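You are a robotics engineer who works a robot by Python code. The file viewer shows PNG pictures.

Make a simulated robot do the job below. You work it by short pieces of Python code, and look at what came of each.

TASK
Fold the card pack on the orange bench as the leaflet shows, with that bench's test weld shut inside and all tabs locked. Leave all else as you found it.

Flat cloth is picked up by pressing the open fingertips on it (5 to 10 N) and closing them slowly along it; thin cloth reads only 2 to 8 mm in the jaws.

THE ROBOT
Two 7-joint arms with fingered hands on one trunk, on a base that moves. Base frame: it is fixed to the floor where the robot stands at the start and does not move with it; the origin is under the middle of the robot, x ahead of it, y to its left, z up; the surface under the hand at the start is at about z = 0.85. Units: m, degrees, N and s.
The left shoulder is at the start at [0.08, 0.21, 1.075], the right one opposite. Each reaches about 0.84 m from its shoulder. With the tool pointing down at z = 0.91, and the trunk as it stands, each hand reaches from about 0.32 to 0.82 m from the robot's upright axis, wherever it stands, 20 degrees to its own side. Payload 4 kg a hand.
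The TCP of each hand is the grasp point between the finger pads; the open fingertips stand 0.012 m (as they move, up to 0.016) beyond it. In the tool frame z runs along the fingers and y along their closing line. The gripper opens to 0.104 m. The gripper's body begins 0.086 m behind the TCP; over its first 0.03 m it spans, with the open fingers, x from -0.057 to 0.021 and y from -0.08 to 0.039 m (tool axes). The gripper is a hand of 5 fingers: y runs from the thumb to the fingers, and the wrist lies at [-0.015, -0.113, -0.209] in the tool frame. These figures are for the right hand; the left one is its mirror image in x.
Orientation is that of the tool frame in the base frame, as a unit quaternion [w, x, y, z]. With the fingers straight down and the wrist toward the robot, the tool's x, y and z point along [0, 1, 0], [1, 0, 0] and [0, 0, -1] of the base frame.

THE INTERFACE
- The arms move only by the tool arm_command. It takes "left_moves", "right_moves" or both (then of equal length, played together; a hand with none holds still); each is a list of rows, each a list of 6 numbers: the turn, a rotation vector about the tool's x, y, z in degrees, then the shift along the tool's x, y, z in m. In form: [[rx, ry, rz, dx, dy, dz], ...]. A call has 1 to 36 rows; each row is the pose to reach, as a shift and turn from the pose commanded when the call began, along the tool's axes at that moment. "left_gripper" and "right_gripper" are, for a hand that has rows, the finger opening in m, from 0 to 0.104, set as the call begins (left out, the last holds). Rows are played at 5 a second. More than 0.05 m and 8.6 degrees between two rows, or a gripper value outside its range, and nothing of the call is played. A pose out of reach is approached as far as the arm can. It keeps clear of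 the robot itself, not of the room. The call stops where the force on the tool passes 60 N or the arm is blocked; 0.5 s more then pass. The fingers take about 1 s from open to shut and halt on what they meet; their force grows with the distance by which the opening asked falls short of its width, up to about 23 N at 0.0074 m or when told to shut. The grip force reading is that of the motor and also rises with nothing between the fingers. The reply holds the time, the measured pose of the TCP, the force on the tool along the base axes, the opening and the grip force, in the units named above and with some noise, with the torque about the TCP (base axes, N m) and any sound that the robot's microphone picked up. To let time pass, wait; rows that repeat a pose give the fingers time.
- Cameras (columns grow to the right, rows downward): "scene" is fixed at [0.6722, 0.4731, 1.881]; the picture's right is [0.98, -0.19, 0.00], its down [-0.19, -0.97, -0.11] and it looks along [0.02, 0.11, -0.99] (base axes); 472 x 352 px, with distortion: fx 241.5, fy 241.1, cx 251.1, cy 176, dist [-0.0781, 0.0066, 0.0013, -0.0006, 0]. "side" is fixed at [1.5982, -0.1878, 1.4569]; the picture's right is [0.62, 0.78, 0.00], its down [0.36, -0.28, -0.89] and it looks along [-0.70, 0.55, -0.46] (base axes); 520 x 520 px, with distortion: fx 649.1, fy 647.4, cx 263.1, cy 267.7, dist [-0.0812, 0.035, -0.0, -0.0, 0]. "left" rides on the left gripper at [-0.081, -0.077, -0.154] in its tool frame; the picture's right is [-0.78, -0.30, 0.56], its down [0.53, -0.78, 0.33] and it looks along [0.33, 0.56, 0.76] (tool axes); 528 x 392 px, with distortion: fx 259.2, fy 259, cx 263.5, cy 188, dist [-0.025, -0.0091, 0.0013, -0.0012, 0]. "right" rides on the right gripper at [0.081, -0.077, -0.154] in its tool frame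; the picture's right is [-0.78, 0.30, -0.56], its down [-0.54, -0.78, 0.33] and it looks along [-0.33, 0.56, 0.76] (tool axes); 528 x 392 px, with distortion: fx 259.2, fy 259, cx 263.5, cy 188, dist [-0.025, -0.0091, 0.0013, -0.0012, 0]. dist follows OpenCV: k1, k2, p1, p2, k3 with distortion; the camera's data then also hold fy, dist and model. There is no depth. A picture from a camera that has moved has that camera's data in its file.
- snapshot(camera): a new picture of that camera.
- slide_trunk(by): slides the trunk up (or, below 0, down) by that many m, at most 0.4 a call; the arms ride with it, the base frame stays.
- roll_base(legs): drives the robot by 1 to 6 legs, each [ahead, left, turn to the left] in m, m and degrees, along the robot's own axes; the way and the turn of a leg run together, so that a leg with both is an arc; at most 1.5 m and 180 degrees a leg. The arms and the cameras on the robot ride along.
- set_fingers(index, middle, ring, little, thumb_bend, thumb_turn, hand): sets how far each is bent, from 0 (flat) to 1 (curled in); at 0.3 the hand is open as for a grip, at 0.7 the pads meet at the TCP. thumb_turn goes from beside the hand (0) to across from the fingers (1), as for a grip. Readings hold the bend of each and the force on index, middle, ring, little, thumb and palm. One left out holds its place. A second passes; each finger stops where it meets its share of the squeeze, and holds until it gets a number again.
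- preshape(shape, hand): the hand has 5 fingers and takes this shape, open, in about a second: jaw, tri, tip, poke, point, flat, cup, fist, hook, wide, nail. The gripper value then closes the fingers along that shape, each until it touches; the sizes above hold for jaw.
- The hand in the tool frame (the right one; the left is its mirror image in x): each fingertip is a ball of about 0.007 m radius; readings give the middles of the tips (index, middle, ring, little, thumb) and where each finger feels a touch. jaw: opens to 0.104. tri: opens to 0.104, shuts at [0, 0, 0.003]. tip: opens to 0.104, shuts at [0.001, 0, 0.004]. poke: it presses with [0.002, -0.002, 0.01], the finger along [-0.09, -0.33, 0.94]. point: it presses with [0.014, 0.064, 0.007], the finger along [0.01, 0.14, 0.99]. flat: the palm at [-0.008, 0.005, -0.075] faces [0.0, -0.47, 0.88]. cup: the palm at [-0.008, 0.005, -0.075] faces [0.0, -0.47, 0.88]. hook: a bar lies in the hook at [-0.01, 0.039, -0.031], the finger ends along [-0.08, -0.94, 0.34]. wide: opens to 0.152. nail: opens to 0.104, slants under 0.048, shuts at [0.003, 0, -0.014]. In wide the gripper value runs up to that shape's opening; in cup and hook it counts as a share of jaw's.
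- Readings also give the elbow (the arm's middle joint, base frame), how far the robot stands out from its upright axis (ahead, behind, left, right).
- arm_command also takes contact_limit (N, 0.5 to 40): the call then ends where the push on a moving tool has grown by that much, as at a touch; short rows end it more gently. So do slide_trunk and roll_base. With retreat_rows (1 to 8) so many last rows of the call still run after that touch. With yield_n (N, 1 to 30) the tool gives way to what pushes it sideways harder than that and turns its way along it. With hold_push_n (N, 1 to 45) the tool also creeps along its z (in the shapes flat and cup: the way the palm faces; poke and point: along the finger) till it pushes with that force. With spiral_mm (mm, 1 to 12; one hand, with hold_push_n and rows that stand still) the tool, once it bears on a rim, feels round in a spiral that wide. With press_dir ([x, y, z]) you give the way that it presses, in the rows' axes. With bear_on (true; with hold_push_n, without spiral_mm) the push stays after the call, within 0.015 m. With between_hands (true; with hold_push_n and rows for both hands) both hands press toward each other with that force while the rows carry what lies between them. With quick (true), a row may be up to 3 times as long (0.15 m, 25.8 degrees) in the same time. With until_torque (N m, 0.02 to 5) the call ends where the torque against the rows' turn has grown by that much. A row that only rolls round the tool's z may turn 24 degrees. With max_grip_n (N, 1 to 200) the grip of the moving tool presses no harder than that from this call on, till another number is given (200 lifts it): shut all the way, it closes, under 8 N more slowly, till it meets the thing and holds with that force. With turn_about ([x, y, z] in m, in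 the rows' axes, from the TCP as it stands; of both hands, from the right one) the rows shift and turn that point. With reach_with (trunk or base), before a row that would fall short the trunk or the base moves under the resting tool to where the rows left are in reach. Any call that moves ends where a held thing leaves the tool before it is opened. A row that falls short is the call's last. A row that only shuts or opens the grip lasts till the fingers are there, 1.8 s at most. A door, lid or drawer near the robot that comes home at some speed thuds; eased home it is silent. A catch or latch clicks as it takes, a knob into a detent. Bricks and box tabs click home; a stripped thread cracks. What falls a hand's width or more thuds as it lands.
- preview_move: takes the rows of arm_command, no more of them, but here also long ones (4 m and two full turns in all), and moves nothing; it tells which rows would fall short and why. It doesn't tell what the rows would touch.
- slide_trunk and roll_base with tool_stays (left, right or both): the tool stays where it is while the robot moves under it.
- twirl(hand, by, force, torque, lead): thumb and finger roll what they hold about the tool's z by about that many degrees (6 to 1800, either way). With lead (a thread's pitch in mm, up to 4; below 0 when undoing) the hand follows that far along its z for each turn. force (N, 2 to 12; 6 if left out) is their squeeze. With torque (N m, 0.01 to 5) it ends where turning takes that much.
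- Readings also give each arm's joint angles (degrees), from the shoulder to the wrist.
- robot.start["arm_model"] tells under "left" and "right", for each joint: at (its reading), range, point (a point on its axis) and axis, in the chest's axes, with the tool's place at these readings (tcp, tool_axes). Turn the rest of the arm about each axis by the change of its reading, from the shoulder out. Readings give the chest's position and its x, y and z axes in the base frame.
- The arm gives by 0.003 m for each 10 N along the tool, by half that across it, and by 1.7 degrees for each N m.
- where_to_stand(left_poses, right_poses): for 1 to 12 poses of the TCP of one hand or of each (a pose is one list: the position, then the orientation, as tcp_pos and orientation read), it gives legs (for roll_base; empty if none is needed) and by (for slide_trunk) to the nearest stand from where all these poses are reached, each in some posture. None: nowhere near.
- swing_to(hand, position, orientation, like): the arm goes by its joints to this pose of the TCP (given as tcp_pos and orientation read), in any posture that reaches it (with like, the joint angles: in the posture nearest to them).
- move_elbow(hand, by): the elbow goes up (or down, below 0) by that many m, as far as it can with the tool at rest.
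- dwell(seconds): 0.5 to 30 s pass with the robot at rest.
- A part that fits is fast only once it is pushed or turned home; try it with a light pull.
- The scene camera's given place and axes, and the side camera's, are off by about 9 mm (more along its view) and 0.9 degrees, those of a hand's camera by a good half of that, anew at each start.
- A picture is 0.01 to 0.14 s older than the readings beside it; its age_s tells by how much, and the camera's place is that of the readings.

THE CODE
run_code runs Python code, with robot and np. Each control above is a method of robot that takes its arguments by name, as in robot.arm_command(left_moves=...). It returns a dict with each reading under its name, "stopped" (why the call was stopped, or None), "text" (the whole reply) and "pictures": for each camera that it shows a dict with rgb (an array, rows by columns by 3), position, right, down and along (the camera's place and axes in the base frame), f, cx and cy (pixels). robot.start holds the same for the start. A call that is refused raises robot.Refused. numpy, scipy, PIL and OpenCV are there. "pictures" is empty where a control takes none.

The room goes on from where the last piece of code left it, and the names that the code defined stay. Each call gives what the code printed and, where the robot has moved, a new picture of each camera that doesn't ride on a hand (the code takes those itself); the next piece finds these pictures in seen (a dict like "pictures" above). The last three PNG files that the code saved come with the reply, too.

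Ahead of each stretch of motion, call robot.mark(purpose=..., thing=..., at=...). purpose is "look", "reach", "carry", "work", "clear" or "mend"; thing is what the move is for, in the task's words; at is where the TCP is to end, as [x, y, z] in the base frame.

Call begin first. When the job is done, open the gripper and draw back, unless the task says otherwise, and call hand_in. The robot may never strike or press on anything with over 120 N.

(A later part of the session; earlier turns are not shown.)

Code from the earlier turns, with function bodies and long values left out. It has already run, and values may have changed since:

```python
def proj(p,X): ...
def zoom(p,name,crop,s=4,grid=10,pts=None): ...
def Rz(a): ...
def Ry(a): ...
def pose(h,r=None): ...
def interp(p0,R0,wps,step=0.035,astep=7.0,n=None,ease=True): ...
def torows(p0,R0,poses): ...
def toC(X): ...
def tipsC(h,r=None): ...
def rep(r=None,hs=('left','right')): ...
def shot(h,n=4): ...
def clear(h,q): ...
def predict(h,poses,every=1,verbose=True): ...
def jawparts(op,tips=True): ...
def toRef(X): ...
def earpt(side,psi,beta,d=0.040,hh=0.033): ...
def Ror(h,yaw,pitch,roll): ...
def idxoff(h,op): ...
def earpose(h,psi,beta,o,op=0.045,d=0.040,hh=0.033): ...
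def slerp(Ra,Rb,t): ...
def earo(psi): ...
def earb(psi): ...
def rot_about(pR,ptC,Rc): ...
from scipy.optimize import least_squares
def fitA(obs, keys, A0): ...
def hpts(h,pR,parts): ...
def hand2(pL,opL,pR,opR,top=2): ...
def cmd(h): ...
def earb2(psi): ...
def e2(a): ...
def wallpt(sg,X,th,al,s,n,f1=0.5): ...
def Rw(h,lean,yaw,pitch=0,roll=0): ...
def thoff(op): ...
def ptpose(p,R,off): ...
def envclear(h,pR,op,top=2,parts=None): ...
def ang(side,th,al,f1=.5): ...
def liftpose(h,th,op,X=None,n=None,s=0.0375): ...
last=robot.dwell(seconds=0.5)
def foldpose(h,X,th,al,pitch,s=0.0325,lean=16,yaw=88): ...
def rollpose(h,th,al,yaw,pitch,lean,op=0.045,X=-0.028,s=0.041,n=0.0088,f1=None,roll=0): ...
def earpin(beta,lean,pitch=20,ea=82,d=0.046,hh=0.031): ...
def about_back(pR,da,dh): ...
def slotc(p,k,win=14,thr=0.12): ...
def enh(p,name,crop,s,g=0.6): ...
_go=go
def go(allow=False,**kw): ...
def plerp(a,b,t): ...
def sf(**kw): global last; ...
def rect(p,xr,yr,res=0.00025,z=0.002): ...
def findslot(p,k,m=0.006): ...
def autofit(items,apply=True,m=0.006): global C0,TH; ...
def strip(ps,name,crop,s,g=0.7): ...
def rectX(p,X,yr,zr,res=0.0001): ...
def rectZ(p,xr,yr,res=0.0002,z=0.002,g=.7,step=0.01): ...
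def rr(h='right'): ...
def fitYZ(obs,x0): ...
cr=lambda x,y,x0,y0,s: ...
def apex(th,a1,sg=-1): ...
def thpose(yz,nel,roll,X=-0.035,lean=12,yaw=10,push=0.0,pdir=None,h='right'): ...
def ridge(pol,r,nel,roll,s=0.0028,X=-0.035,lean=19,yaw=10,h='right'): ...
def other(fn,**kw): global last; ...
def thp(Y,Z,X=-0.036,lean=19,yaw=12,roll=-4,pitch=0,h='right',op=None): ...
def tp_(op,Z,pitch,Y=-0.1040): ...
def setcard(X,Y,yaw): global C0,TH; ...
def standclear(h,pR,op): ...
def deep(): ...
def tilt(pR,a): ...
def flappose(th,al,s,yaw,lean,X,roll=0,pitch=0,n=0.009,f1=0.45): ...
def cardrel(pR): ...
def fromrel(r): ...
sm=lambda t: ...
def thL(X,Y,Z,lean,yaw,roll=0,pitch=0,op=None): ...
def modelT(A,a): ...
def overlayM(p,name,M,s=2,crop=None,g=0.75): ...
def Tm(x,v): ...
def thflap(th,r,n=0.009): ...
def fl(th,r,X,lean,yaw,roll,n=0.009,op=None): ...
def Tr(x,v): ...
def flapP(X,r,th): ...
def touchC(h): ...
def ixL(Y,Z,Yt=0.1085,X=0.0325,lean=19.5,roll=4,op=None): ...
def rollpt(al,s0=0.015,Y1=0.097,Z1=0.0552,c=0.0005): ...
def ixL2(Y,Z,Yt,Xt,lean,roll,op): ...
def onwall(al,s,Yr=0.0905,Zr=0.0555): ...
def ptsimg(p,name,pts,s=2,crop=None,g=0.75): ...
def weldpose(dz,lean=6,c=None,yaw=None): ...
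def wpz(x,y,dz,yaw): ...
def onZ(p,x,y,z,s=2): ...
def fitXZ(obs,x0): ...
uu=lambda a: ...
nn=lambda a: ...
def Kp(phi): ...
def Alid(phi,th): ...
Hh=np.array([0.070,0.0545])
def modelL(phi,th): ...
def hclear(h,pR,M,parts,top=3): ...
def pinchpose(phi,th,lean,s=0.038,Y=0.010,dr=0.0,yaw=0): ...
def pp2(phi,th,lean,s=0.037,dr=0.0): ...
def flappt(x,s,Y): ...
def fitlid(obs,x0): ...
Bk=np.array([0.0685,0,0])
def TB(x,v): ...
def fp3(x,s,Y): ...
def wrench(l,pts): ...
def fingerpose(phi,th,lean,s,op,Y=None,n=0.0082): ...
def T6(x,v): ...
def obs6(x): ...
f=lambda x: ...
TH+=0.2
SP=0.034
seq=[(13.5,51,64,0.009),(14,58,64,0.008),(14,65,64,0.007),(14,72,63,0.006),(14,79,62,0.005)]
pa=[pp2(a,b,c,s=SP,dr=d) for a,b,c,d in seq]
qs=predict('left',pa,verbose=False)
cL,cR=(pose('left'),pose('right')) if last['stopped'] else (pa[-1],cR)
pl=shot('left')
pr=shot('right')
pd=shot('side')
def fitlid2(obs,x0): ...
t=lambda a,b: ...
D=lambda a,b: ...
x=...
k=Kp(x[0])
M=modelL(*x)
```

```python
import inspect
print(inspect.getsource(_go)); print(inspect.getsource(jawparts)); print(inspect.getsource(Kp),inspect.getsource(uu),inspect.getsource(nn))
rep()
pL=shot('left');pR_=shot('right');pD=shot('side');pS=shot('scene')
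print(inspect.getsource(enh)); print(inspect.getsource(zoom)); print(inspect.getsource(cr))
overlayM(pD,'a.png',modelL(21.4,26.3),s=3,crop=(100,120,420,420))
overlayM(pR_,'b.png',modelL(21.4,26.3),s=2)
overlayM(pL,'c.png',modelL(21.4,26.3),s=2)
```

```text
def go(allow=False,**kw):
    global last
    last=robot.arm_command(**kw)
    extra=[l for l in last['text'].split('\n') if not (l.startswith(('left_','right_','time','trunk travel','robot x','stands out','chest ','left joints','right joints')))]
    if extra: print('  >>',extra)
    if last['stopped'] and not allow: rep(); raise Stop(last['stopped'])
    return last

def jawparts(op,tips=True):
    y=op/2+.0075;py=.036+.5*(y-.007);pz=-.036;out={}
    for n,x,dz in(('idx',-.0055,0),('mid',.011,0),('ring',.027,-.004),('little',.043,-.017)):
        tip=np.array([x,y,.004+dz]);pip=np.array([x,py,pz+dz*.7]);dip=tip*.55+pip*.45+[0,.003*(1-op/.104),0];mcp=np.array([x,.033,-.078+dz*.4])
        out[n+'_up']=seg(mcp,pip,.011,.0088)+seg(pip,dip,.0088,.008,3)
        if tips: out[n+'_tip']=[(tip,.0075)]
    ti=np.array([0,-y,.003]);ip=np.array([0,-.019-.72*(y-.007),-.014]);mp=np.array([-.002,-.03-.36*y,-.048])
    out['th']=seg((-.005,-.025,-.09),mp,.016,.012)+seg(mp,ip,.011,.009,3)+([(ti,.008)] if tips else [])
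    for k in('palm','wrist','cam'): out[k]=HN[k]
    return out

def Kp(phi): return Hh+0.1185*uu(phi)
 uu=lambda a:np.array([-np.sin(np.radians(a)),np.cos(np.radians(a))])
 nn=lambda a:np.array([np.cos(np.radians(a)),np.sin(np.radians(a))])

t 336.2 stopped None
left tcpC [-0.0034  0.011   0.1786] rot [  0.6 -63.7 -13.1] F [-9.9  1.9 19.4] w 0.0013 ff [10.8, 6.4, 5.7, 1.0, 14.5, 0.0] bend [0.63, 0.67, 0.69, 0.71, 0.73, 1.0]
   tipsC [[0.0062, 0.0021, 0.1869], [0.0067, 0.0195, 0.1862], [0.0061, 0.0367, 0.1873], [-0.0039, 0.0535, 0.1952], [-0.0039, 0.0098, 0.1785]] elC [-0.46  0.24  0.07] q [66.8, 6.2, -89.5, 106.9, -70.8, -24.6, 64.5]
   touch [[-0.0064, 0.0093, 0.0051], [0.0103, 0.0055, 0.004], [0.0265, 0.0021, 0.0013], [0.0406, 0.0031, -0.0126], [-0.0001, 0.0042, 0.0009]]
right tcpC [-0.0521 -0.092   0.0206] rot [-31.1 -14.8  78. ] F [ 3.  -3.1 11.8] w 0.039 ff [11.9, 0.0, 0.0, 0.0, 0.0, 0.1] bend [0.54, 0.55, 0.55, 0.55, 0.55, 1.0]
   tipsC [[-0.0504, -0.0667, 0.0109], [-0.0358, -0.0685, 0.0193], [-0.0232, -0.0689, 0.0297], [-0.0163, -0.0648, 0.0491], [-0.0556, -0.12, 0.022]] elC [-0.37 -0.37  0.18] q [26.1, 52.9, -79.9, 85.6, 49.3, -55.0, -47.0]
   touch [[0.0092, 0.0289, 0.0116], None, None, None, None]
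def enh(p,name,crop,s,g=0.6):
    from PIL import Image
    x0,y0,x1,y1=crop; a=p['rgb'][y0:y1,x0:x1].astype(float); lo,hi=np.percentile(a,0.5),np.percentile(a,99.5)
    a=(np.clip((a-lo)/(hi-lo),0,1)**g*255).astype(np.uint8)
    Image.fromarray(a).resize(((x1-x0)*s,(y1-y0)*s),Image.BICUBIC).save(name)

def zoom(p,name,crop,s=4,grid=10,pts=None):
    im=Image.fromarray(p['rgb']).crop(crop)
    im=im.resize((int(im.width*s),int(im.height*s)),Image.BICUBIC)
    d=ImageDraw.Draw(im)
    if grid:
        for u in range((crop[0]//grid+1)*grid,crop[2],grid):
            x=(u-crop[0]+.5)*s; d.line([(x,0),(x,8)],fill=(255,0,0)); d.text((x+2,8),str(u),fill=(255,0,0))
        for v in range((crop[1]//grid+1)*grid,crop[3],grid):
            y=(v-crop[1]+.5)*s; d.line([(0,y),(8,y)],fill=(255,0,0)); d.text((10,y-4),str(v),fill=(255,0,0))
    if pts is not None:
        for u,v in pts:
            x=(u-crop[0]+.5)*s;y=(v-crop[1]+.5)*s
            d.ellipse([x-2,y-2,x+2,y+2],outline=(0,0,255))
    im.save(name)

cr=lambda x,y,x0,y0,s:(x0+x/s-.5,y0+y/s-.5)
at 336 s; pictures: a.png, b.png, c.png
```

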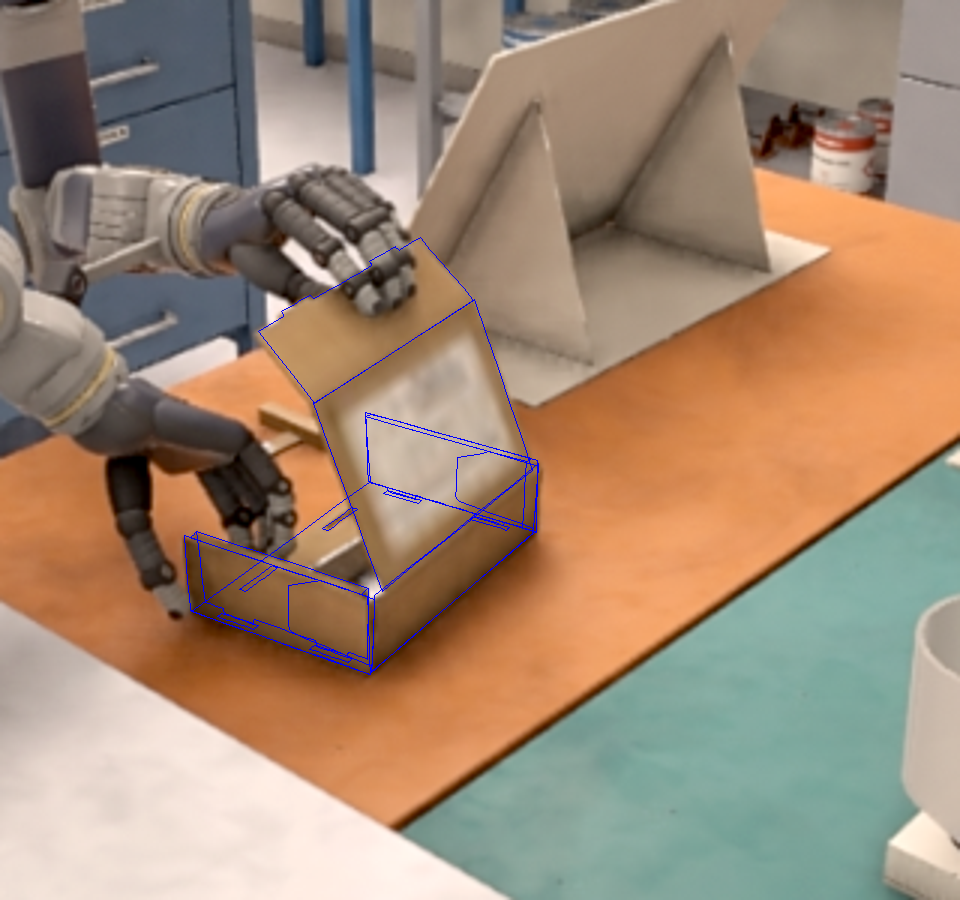

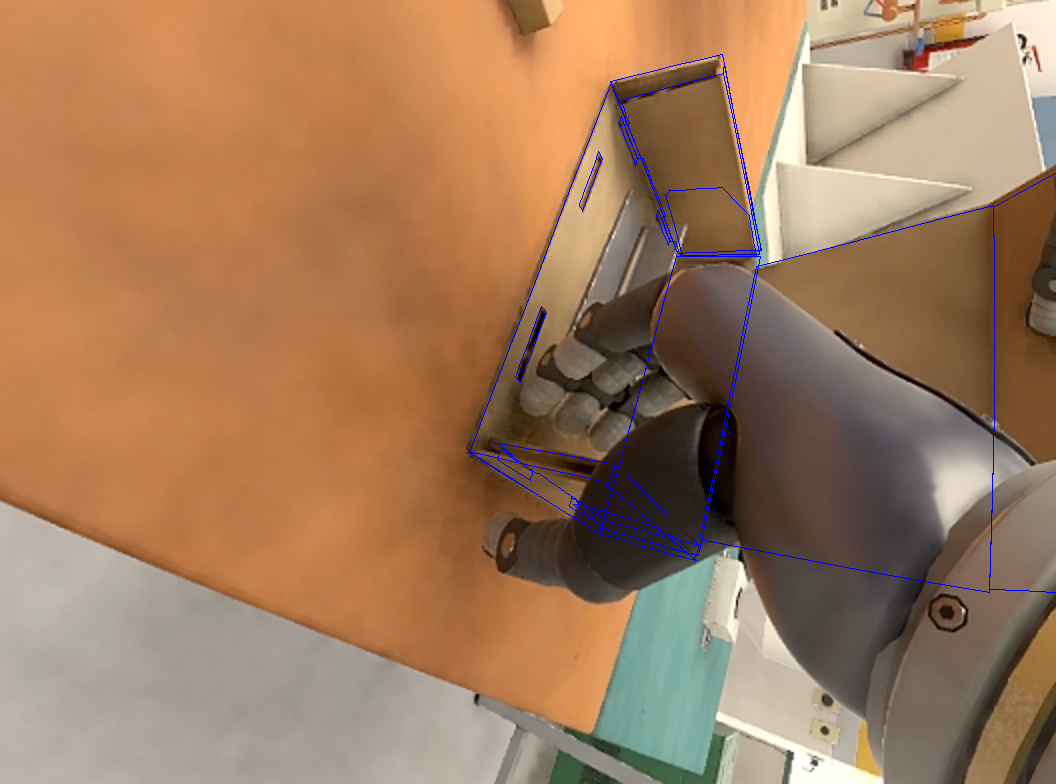

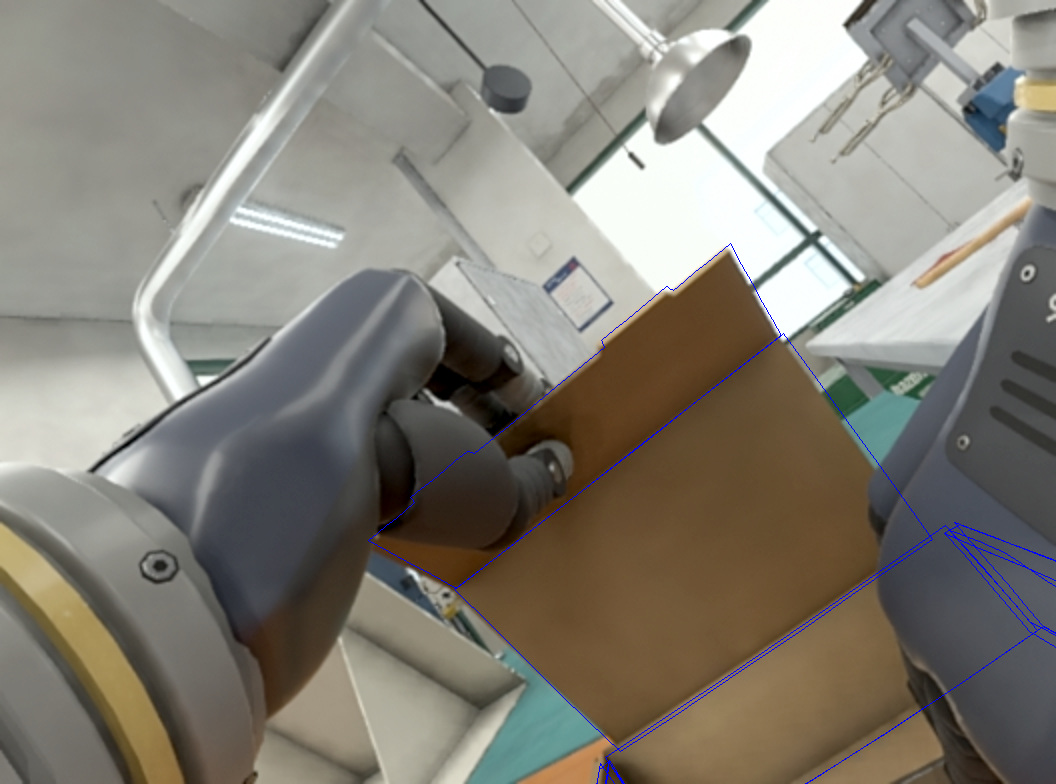

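```python
def mvL(wps,step=0.02,astep=5,n=None,hold=0,ease=True,allow=True,**kw):
    global cL
    ps=interp(cL[0],cL[1],wps,step=step,astep=astep,n=n,ease=ease); ps=ps+[ps[-1]]*hold
    r=go(allow=allow,left_moves=torows(cL[0],cL[1],ps),**kw)
    cL=ps[-1] if not r['stopped'] else pose('left')
    return r
print(toC(cL[0]))
tgt=pp2(15,84,64,s=SP,dr=0.008)
print(toC(tgt[0]))
robot.mark(purpose='work',thing='front flap of the lid',at=[float(v) for v in tgt[0]])
mvL([tgt],n=4,hold=2,max_grip_n=18,left_gripper=0.0)
rep()
K=Kp(21); wrench(last,{'K':[K[0],0,K[1]],'H':[Hh[0],0,Hh[1]]})
pD=shot('side'); overlayM(pD,'a.png',modelL(21.4,26.3),s=3,crop=(100,120,420,420))
pL=shot('left'); overlayM(pL,'c.png',modelL(21.4,26.3),s=2)
```

```text
[0.0055 0.0117 0.1645]
[0.0047 0.0117 0.1575]
t 337.4 stopped None
left tcpC [-0.0023  0.0114  0.1687] rot [  0.5 -65.2 -13.4] F [-6.2  1.1 15.2] w 0.0001 ff [17.7, 8.3, 4.9, 0.0, 16.0, 0.0] bend [0.64, 0.67, 0.7, 0.71, 0.72, 1.0]
   tipsC [[0.0057, -0.0001, 0.1757], [0.0081, 0.0211, 0.1763], [0.0068, 0.038, 0.1764], [-0.0041, 0.0532, 0.1852], [-0.0017, 0.01, 0.1637]] elC [-0.46  0.25  0.07] q [72.8, 9.2, -97.7, 104.5, -80.7, -26.4, 76.9]
   touch [[-0.0079, 0.0077, 0.0073], [0.01, 0.0054, 0.0076], [0.0267, 0.0015, 0.0029], None, [-0.0005, 0.001, 0.0002]]
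right tcpC [-0.0528 -0.0925  0.0211] rot [-30.9 -14.8  78. ] F [ 2.3 -1.  11.4] w 0.0403 ff [11.6, 0.0, 0.0, 0.0, 0.0, 0.0] bend [0.55, 0.55, 0.55, 0.55, 0.55, 1.0]
   tipsC [[-0.0507, -0.0663, 0.0123], [-0.0364, -0.069, 0.0198], [-0.0238, -0.0694, 0.0302], [-0.0169, -0.0654, 0.0496], [-0.0562, -0.1205, 0.0224]] elC [-0.37 -0.37  0.18] q [26.1, 52.9, -80.0, 85.6, 49.4, -54.9, -47.1]
   touch [[0.0105, 0.0298, 0.011], None, None, None, None]
F on card [  6.2  -1.1 -15.2] T [-0.    0.31  0.01] {'K': 0.121, 'H': 0.078}
at 337 s; pictures: scene, side, a.png, c.png
```

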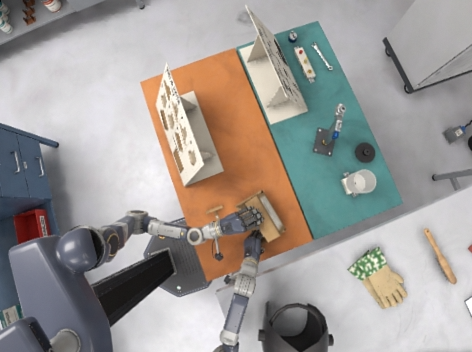

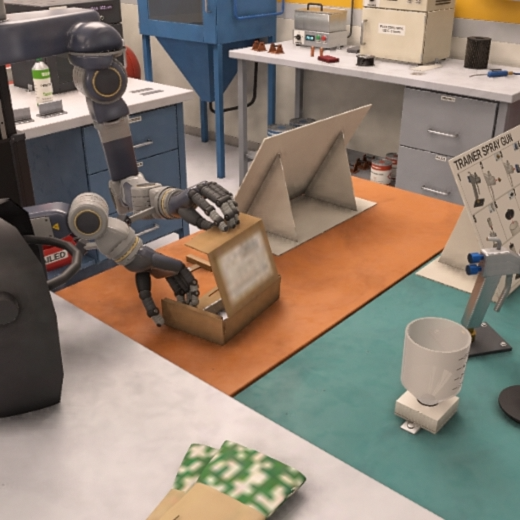

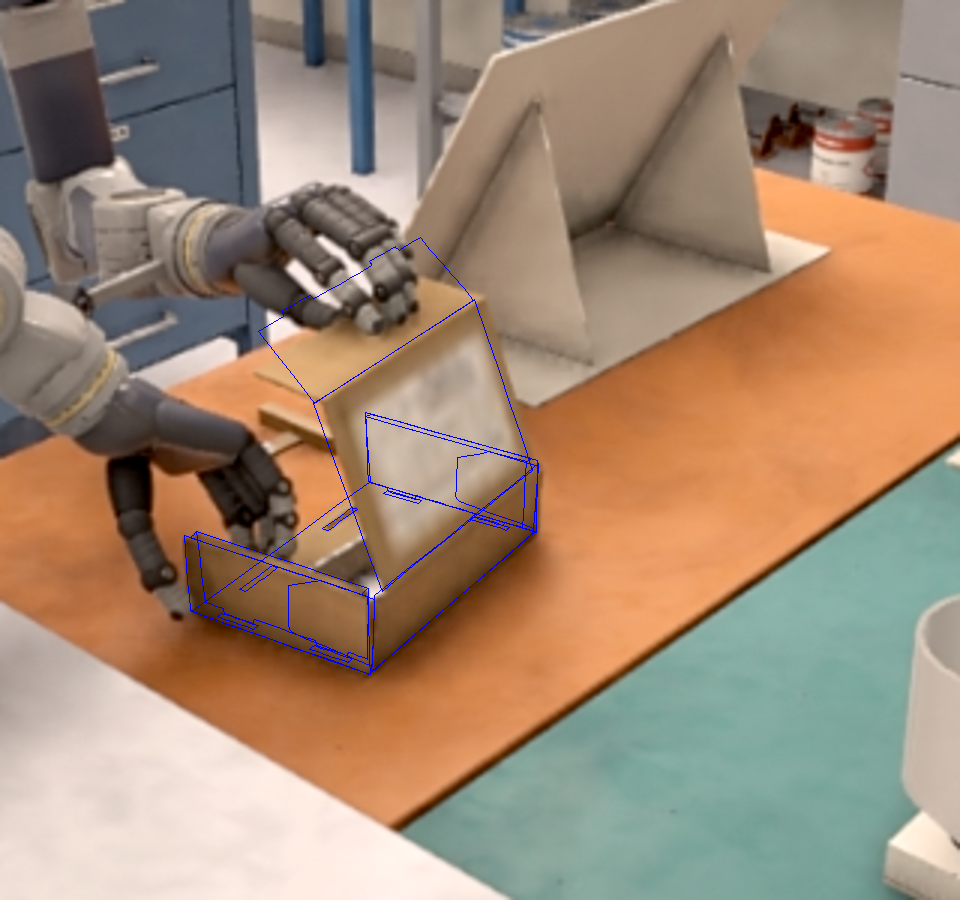

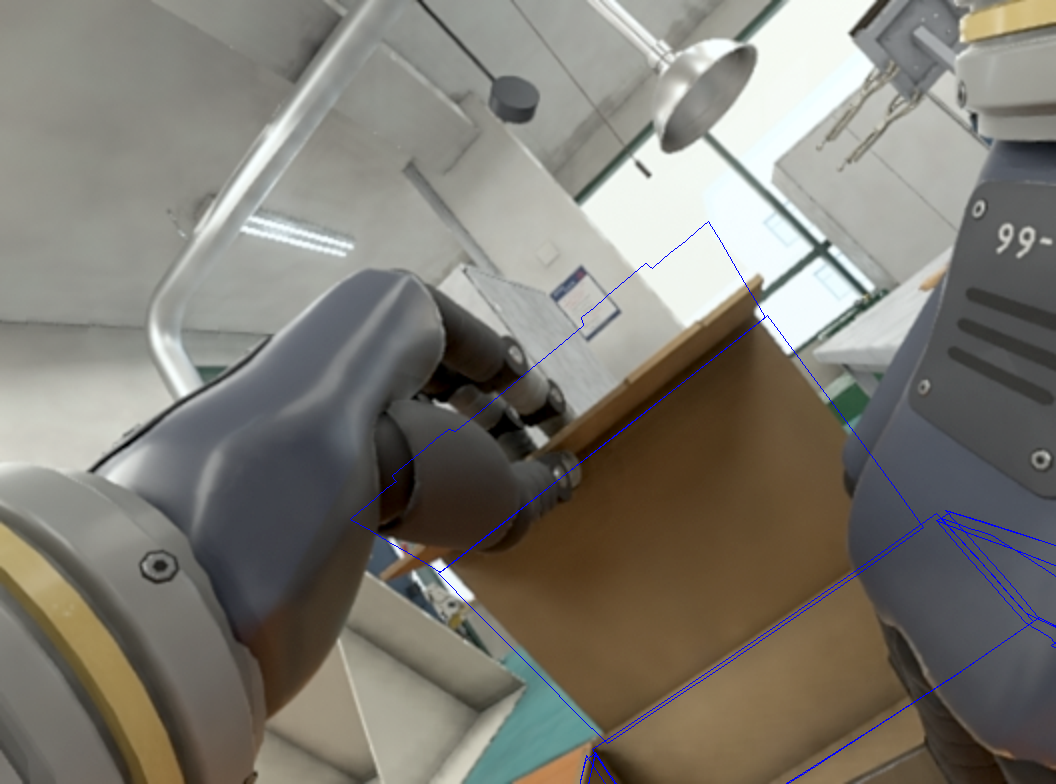

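```python
o=[(pD,0.052,-0.084,*cr(255,374,100,120,3)),(pD,0,-0.086,*cr(326,402,100,120,3)),(pD,0,0.086,*cr(485,297,100,120,3)),(pL,0.052,-0.084,*cr(760,277,0,0,2)),(pL,0,-0.086,*cr(757,318,0,0,2)),(pL,0.052,0.084,*cr(383,576,0,0,2))]
x=fitlid2(o,[18,60]); K=Kp(x[0]); print(K)
wrench(last,{'K':[K[0],0,K[1]],'H':[Hh[0],0,Hh[1]]})
u=uu(x.sum()); n_=nn(x.sum())
for t in tipsC('left'): q=t[[0,2]]-K; print('s %.4f n %.4f Y %.3f'%(q@u,q@n_,t[1]))
print(touchC('left'))
overlayM(pD,'a.png',modelL(*x),s=4,crop=(150,160,310,360)); overlayM(pL,'c.png',modelL(*x),s=2)
```

```text
phi,theta [16.1 66.9] [ 0.7 -1.3  1.1 -0.1  1.   0.5  1.5 -1.7 -1.2 -1.1 -0.3  0.9]
[0.0371 0.1683]
F on card [  6.2  -1.1 -15.2] T [-0.    0.31  0.01] {'K': 0.287, 'H': 0.078}
s 0.0321 n 0.0035 Y -0.000
s 0.0298 n 0.0044 Y 0.021
s 0.0311 n 0.0044 Y 0.038
s 0.0430 n 0.0118 Y 0.053
s 0.0380 n -0.0093 Y 0.010
[[0.0059, 0.0014, 0.1715], [0.0085, 0.0193, 0.1716], [0.0057, 0.0369, 0.1722], None, [-0.0018, 0.0107, 0.1695]]
at 337 s; pictures: a.png, c.png
```

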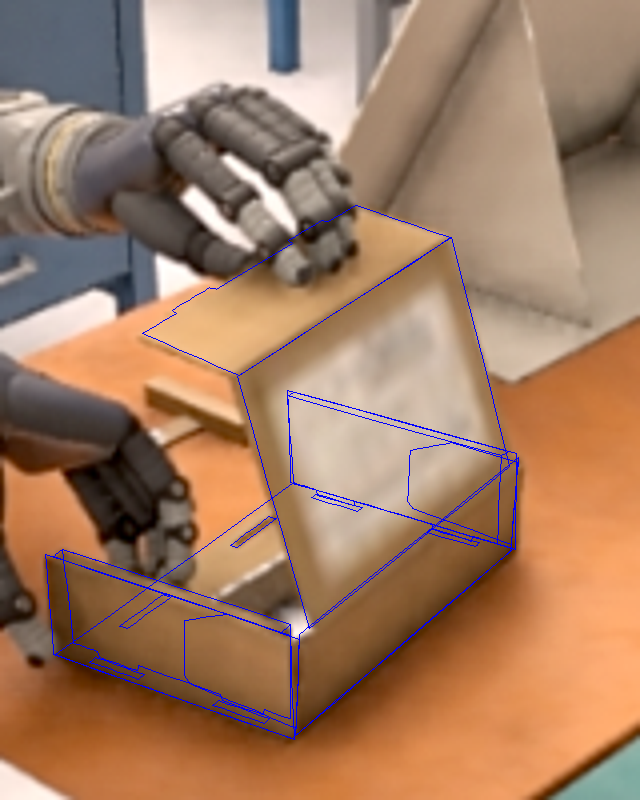

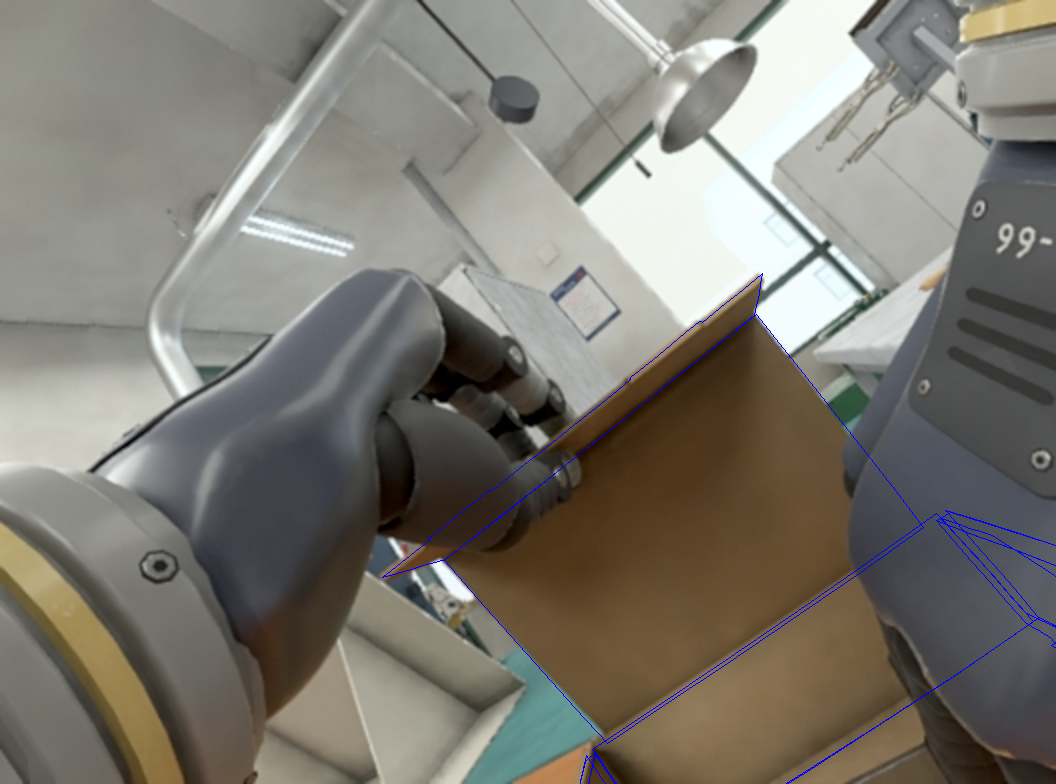

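```python
robot.mark(purpose='work',thing='front flap of the lid',at=[float(v) for v in pose('left')[0]])
sf(hand='left',thumb_bend=0.48)
rep()
pD=shot('side'); pL=shot('left')
overlayM(pD,'a.png',modelL(16,80),s=4,crop=(150,160,310,360)); overlayM(pL,'c.png',modelL(16,80),s=2)
```

```text
t 338.6 stopped None
left tcpC [0.001  0.0122 0.1644] rot [  0.8 -65.2 -12.8] F [-3.1  0.5  6.9] w 0.0347 ff [2.8, 3.7, 1.8, 0.1, 0.0, 0.0] bend [0.63, 0.66, 0.69, 0.71, 0.58, 1.0]
   tipsC [[0.0104, 0.0017, 0.1728], [0.012, 0.021, 0.173], [0.0098, 0.0389, 0.1721], [-0.0013, 0.054, 0.1809], [-0.0105, 0.0217, 0.1311]] elC [-0.45  0.25  0.07] q [72.6, 8.9, -97.6, 103.6, -82.5, -26.6, 78.5]
   touch [[-0.0089, 0.0081, 0.009], [0.0093, 0.0096, 0.0117], [0.0276, 0.0014, 0.0053], None, None]
right tcpC [-0.0527 -0.0912  0.0213] rot [-30.8 -14.8  78.4] F [-0.3 -2.2 14.3] w 0.0385 ff [14.0, 0.1, 0.0, 0.0, 0.0, 0.0] bend [0.55, 0.55, 0.55, 0.55, 0.55, 1.0]
   tipsC [[-0.0502, -0.0656, 0.0107], [-0.0365, -0.0676, 0.02], [-0.0239, -0.0679, 0.0303], [-0.0169, -0.0638, 0.0497], [-0.0559, -0.1192, 0.0226]] elC [-0.37 -0.37  0.18] q [26.1, 52.9, -79.9, 85.8, 49.6, -55.0, -47.1]
   touch [[0.0096, 0.0282, 0.0123], None, None, None, None]
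at 339 s; pictures: scene, side, a.png, c.png
```

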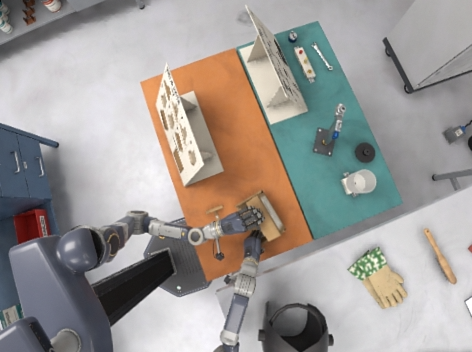

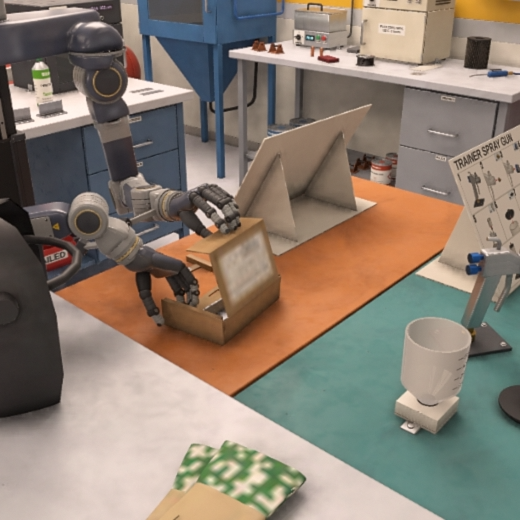

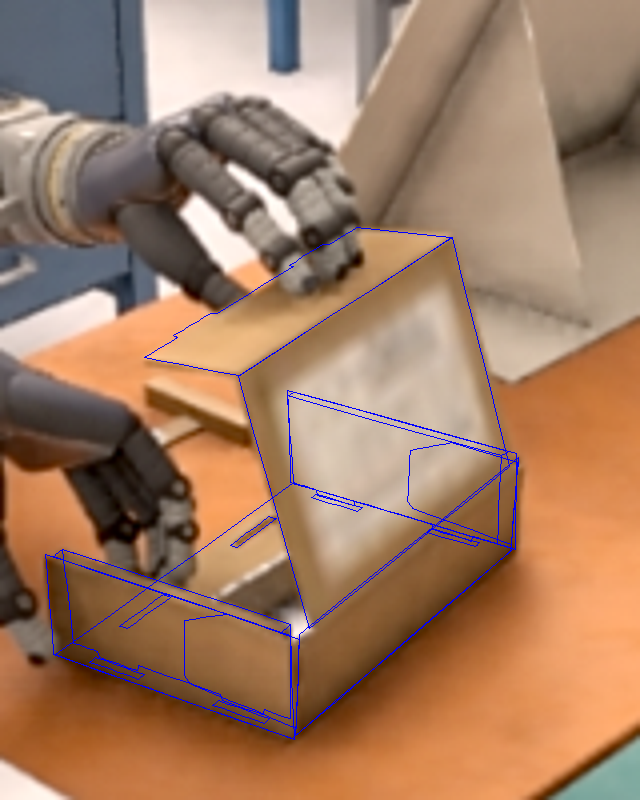

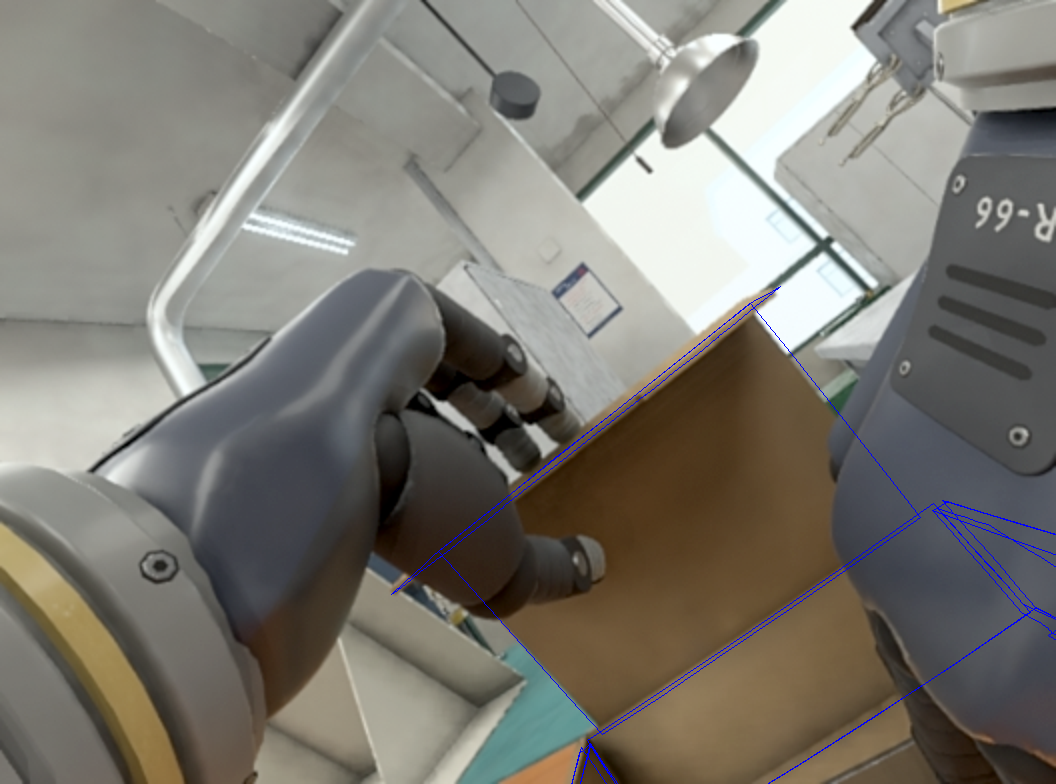

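```python
def fc(phi,th,s,n=0.0075): return Kp(phi)+s*uu(phi+th)+n*nn(phi+th)
c0=fc(16,79,0.0265); print(c0, tipsC('left')[:3].mean(0))
K=Kp(16); wrench(last,{'K':[K[0],0,K[1]],'H':[Hh[0],0,Hh[1]]})
def shiftC(pR,d): return (pR[0]+Rz(TH)@np.array(d),pR[1])
wps=[]
for th in (90,100,111,122):
    s=0.0265-0.0075*np.radians(th-79); d=fc(15,th,s)-c0+np.array([0.4,-0.9])*0.002*(th-79)/43
    wps.append(shiftC(cL,[d[0],0,d[1]])); print(th,d.round(4))
    pm=shiftC(pose('left'),[d[0],0,d[1]])
    print('  ',hclear('left',pm,modelL(15,th),{k:v for k,v in jawparts(0.06).items() if k in('th','palm','cam')}),hand2(pm,0.06,pose('right'),0.04))
q=predict('left',wps)
```

```text
[0.0103 0.1736] [0.0107 0.0205 0.1726]
F on card [ 3.1 -0.5 -6.9] T [-0.073  0.145  0.01 ] {'K': 0.118, 'H': -0.011}
90 [ 0.0031 -0.0043]
   [(0.019, 'th', 'flap'), (0.069, 'palm', 'flap'), (0.134, 'cam', 'wR')] [(0.04, 'cam', 'palm'), (0.044, 'cam', 'wrist')]
100 [ 0.0047 -0.0087]
   [(0.016, 'th', 'flap'), (0.073, 'palm', 'flap'), (0.13, 'cam', 'wR')] [(0.037, 'cam', 'palm'), (0.044, 'cam', 'wrist')]
111 [ 0.0072 -0.013 ]
   [(0.013, 'th', 'flap'), (0.079, 'palm', 'flap'), (0.126, 'cam', 'wR')] [(0.034, 'cam', 'palm'), (0.043, 'cam', 'wrist')]
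122 [ 0.0101 -0.0166]
   [(0.009, 'th', 'flap'), (0.084, 'palm', 'flap'), (0.122, 'cam', 'wR')] [(0.032, 'cam', 'palm'), (0.042, 'cam', 'wrist')]
0 [0.008 0.012 0.153] err 0.000 0.0 [ 67.  11. -92. 101. -82. -27.  81.] [(np.float64(0.16), 'cam', 'white'), (np.float64(0.166), 'fore', 'stand')]
1 [0.009 0.012 0.149] err 0.000 0.0 [ 66.  11. -92. 100. -83. -27.  83.] [(np.float64(0.158), 'cam', 'white'), (np.float64(0.164), 'fore', 'stand')]
2 [0.012 0.012 0.144] err 0.000 0.0 [ 65.  11. -91.  99. -85. -27.  85.] [(np.float64(0.157), 'cam', 'white'), (np.float64(0.162), 'fore', 'stand')]
3 [0.015 0.012 0.141] err 0.000 0.0 [ 64.  12. -90.  98. -86. -28.  86.] [(np.float64(0.155), 'cam', 'white'), (np.float64(0.158), 'fore', 'stand')]
at 339 s; pictures: none, as the robot has not moved
```

```python
robot.mark(purpose='work',thing='front flap of the lid',at=[float(v) for v in wps[-1][0]])
mvL(wps,n=6,hold=1)
rep()
pD=shot('side'); pL=shot('left')
overlayM(pD,'a.png',modelL(15,122),s=4,crop=(150,160,310,360)); overlayM(pL,'c.png',modelL(15,122),s=2)
```

```text
t 340.3 stopped None
left tcpC [0.0117 0.0107 0.1467] rot [  0.8 -65.2 -12.7] F [-3.   0.7  3.8] w 0.035 ff [0.0, 4.8, 0.0, 0.0, 0.1, 0.1] bend [0.63, 0.61, 0.7, 0.71, 0.58, 1.0]
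   tipsC [[0.0211, 0.0003, 0.1551], [0.0258, 0.0195, 0.1592], [0.0207, 0.0355, 0.1546], [0.0094, 0.0525, 0.1631], [0.0002, 0.0202, 0.1135]] elC [-0.45  0.25  0.07] q [66.2, 9.7, -91.5, 99.1, -88.5, -26.9, 86.2]
   touch [None, [0.015, 0.0138, 0.015], None, None, None]
right tcpC [-0.0527 -0.0911  0.021 ] rot [-30.7 -14.8  78.4] F [-1.  -1.7 14.9] w 0.0391 ff [14.9, 0.0, 0.0, 0.0, 0.0, 0.0] bend [0.55, 0.55, 0.55, 0.55, 0.55, 1.0]
   tipsC [[-0.0502, -0.0655, 0.0104], [-0.0366, -0.0674, 0.0197], [-0.0239, -0.0678, 0.03], [-0.0169, -0.0637, 0.0494], [-0.056, -0.119, 0.0223]] elC [-0.37 -0.37  0.18] q [26.2, 52.9, -79.9, 85.8, 49.6, -55.0, -47.2]
   touch [[0.01, 0.0278, 0.012], None, None, None, None]
at 340 s; pictures: scene, side, a.png, c.png
```

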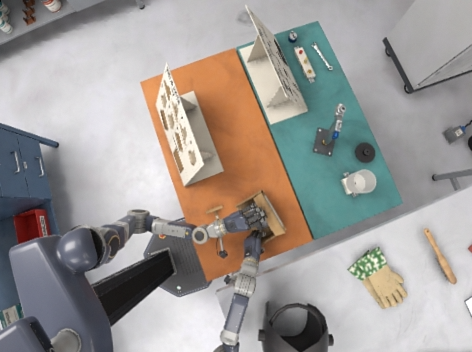

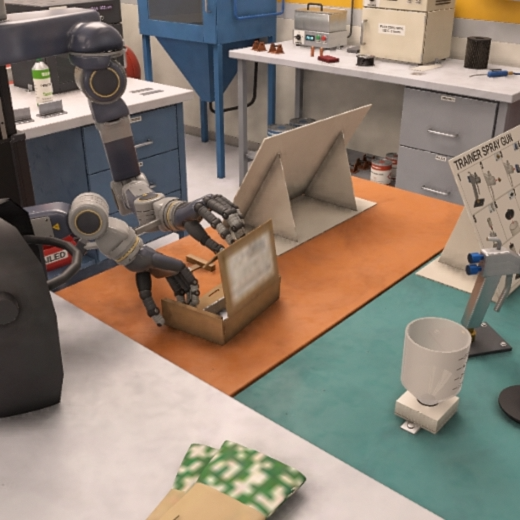

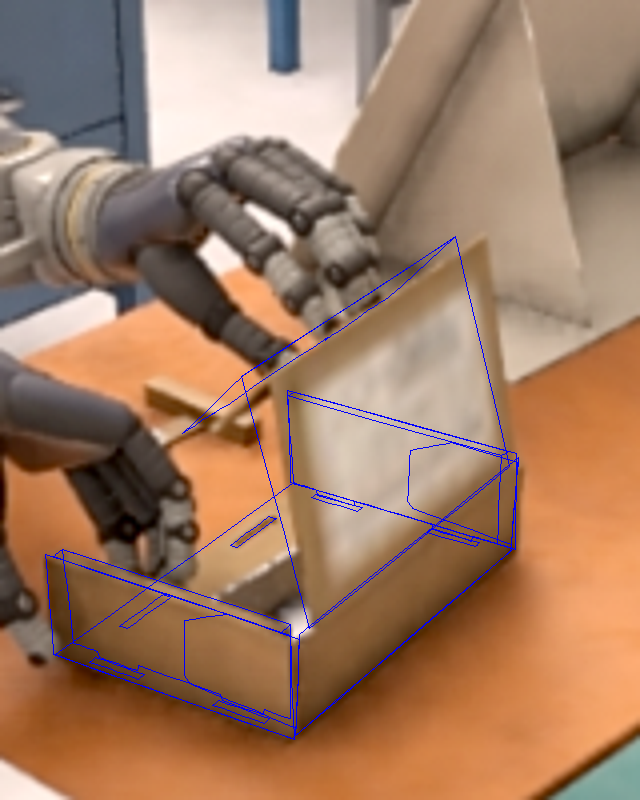

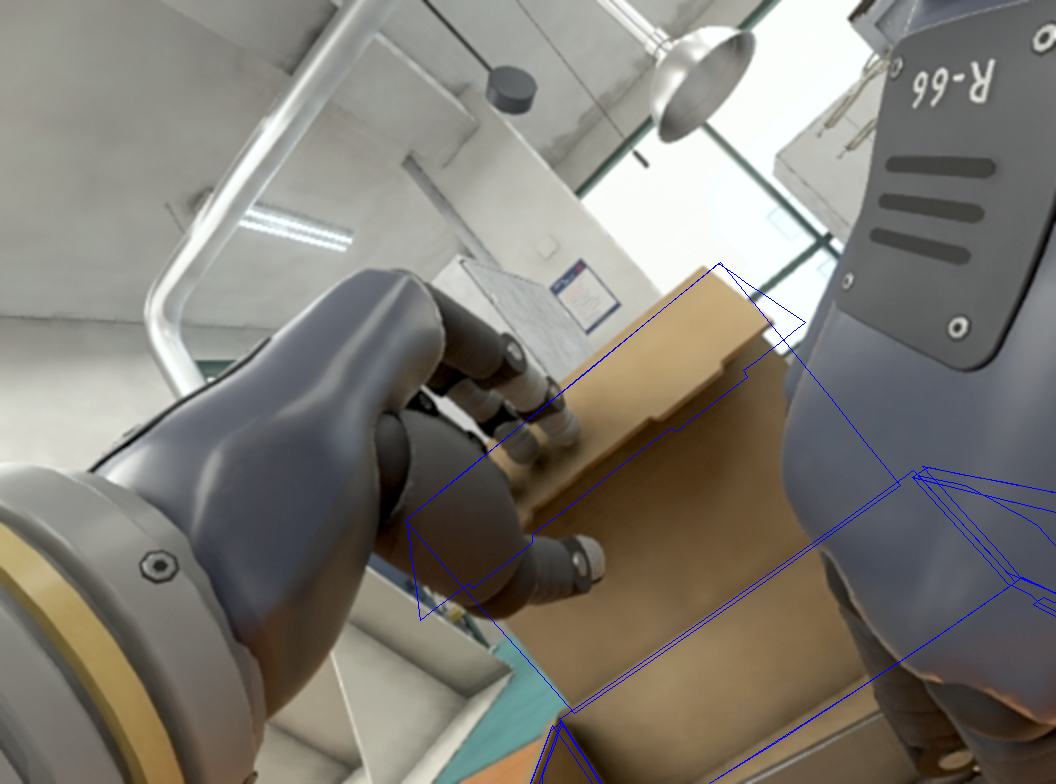

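```python
o=[(pD,0,-0.086,*cr(270,376,150,160,4)),(pD,0,0.086,*cr(486,235,150,160,4)),(pL,0.052,-0.084,*cr(773,322,0,0,2)),(pL,0,-0.086,*cr(704,266,0,0,2))]
x=fitlid2(o,[8,120]); K=Kp(x[0]); print(K)
wrench(last,{'K':[K[0],0,K[1]],'H':[Hh[0],0,Hh[1]]})
u=uu(x.sum()); n_=nn(x.sum())
for t in tipsC('left'): q=t[[0,2]]-K; print('s %.4f n %.4f Y %.3f'%(q@u,q@n_,t[1]))
print(touchC('left'))
overlayM(pD,'a.png',modelL(*x),s=4,crop=(150,160,310,360)); overlayM(pL,'c.png',modelL(*x),s=2)
pR_=shot('right'); overlayM(pR_,'b.png',modelL(*x),s=2)
```

```text
phi,theta [  5.7 127.1] [ 2.6  0.6  0.9  1.   3.9 -2.2  2.5  2.2]
[0.0583 0.1724]
F on card [ 3.  -0.7 -3.8] T [-0.051  0.148 -0.04 ] {'K': 0.108, 'H': -0.206}
s 0.0391 n 0.0126 Y 0.000
s 0.0328 n 0.0124 Y 0.019
s 0.0397 n 0.0124 Y 0.035
s 0.0422 n 0.0264 Y 0.053
s 0.0827 n -0.0038 Y 0.020
[None, [0.0333, 0.0213, 0.1546], None, None, None]
at 340 s; pictures: a.png, c.png, b.png
```

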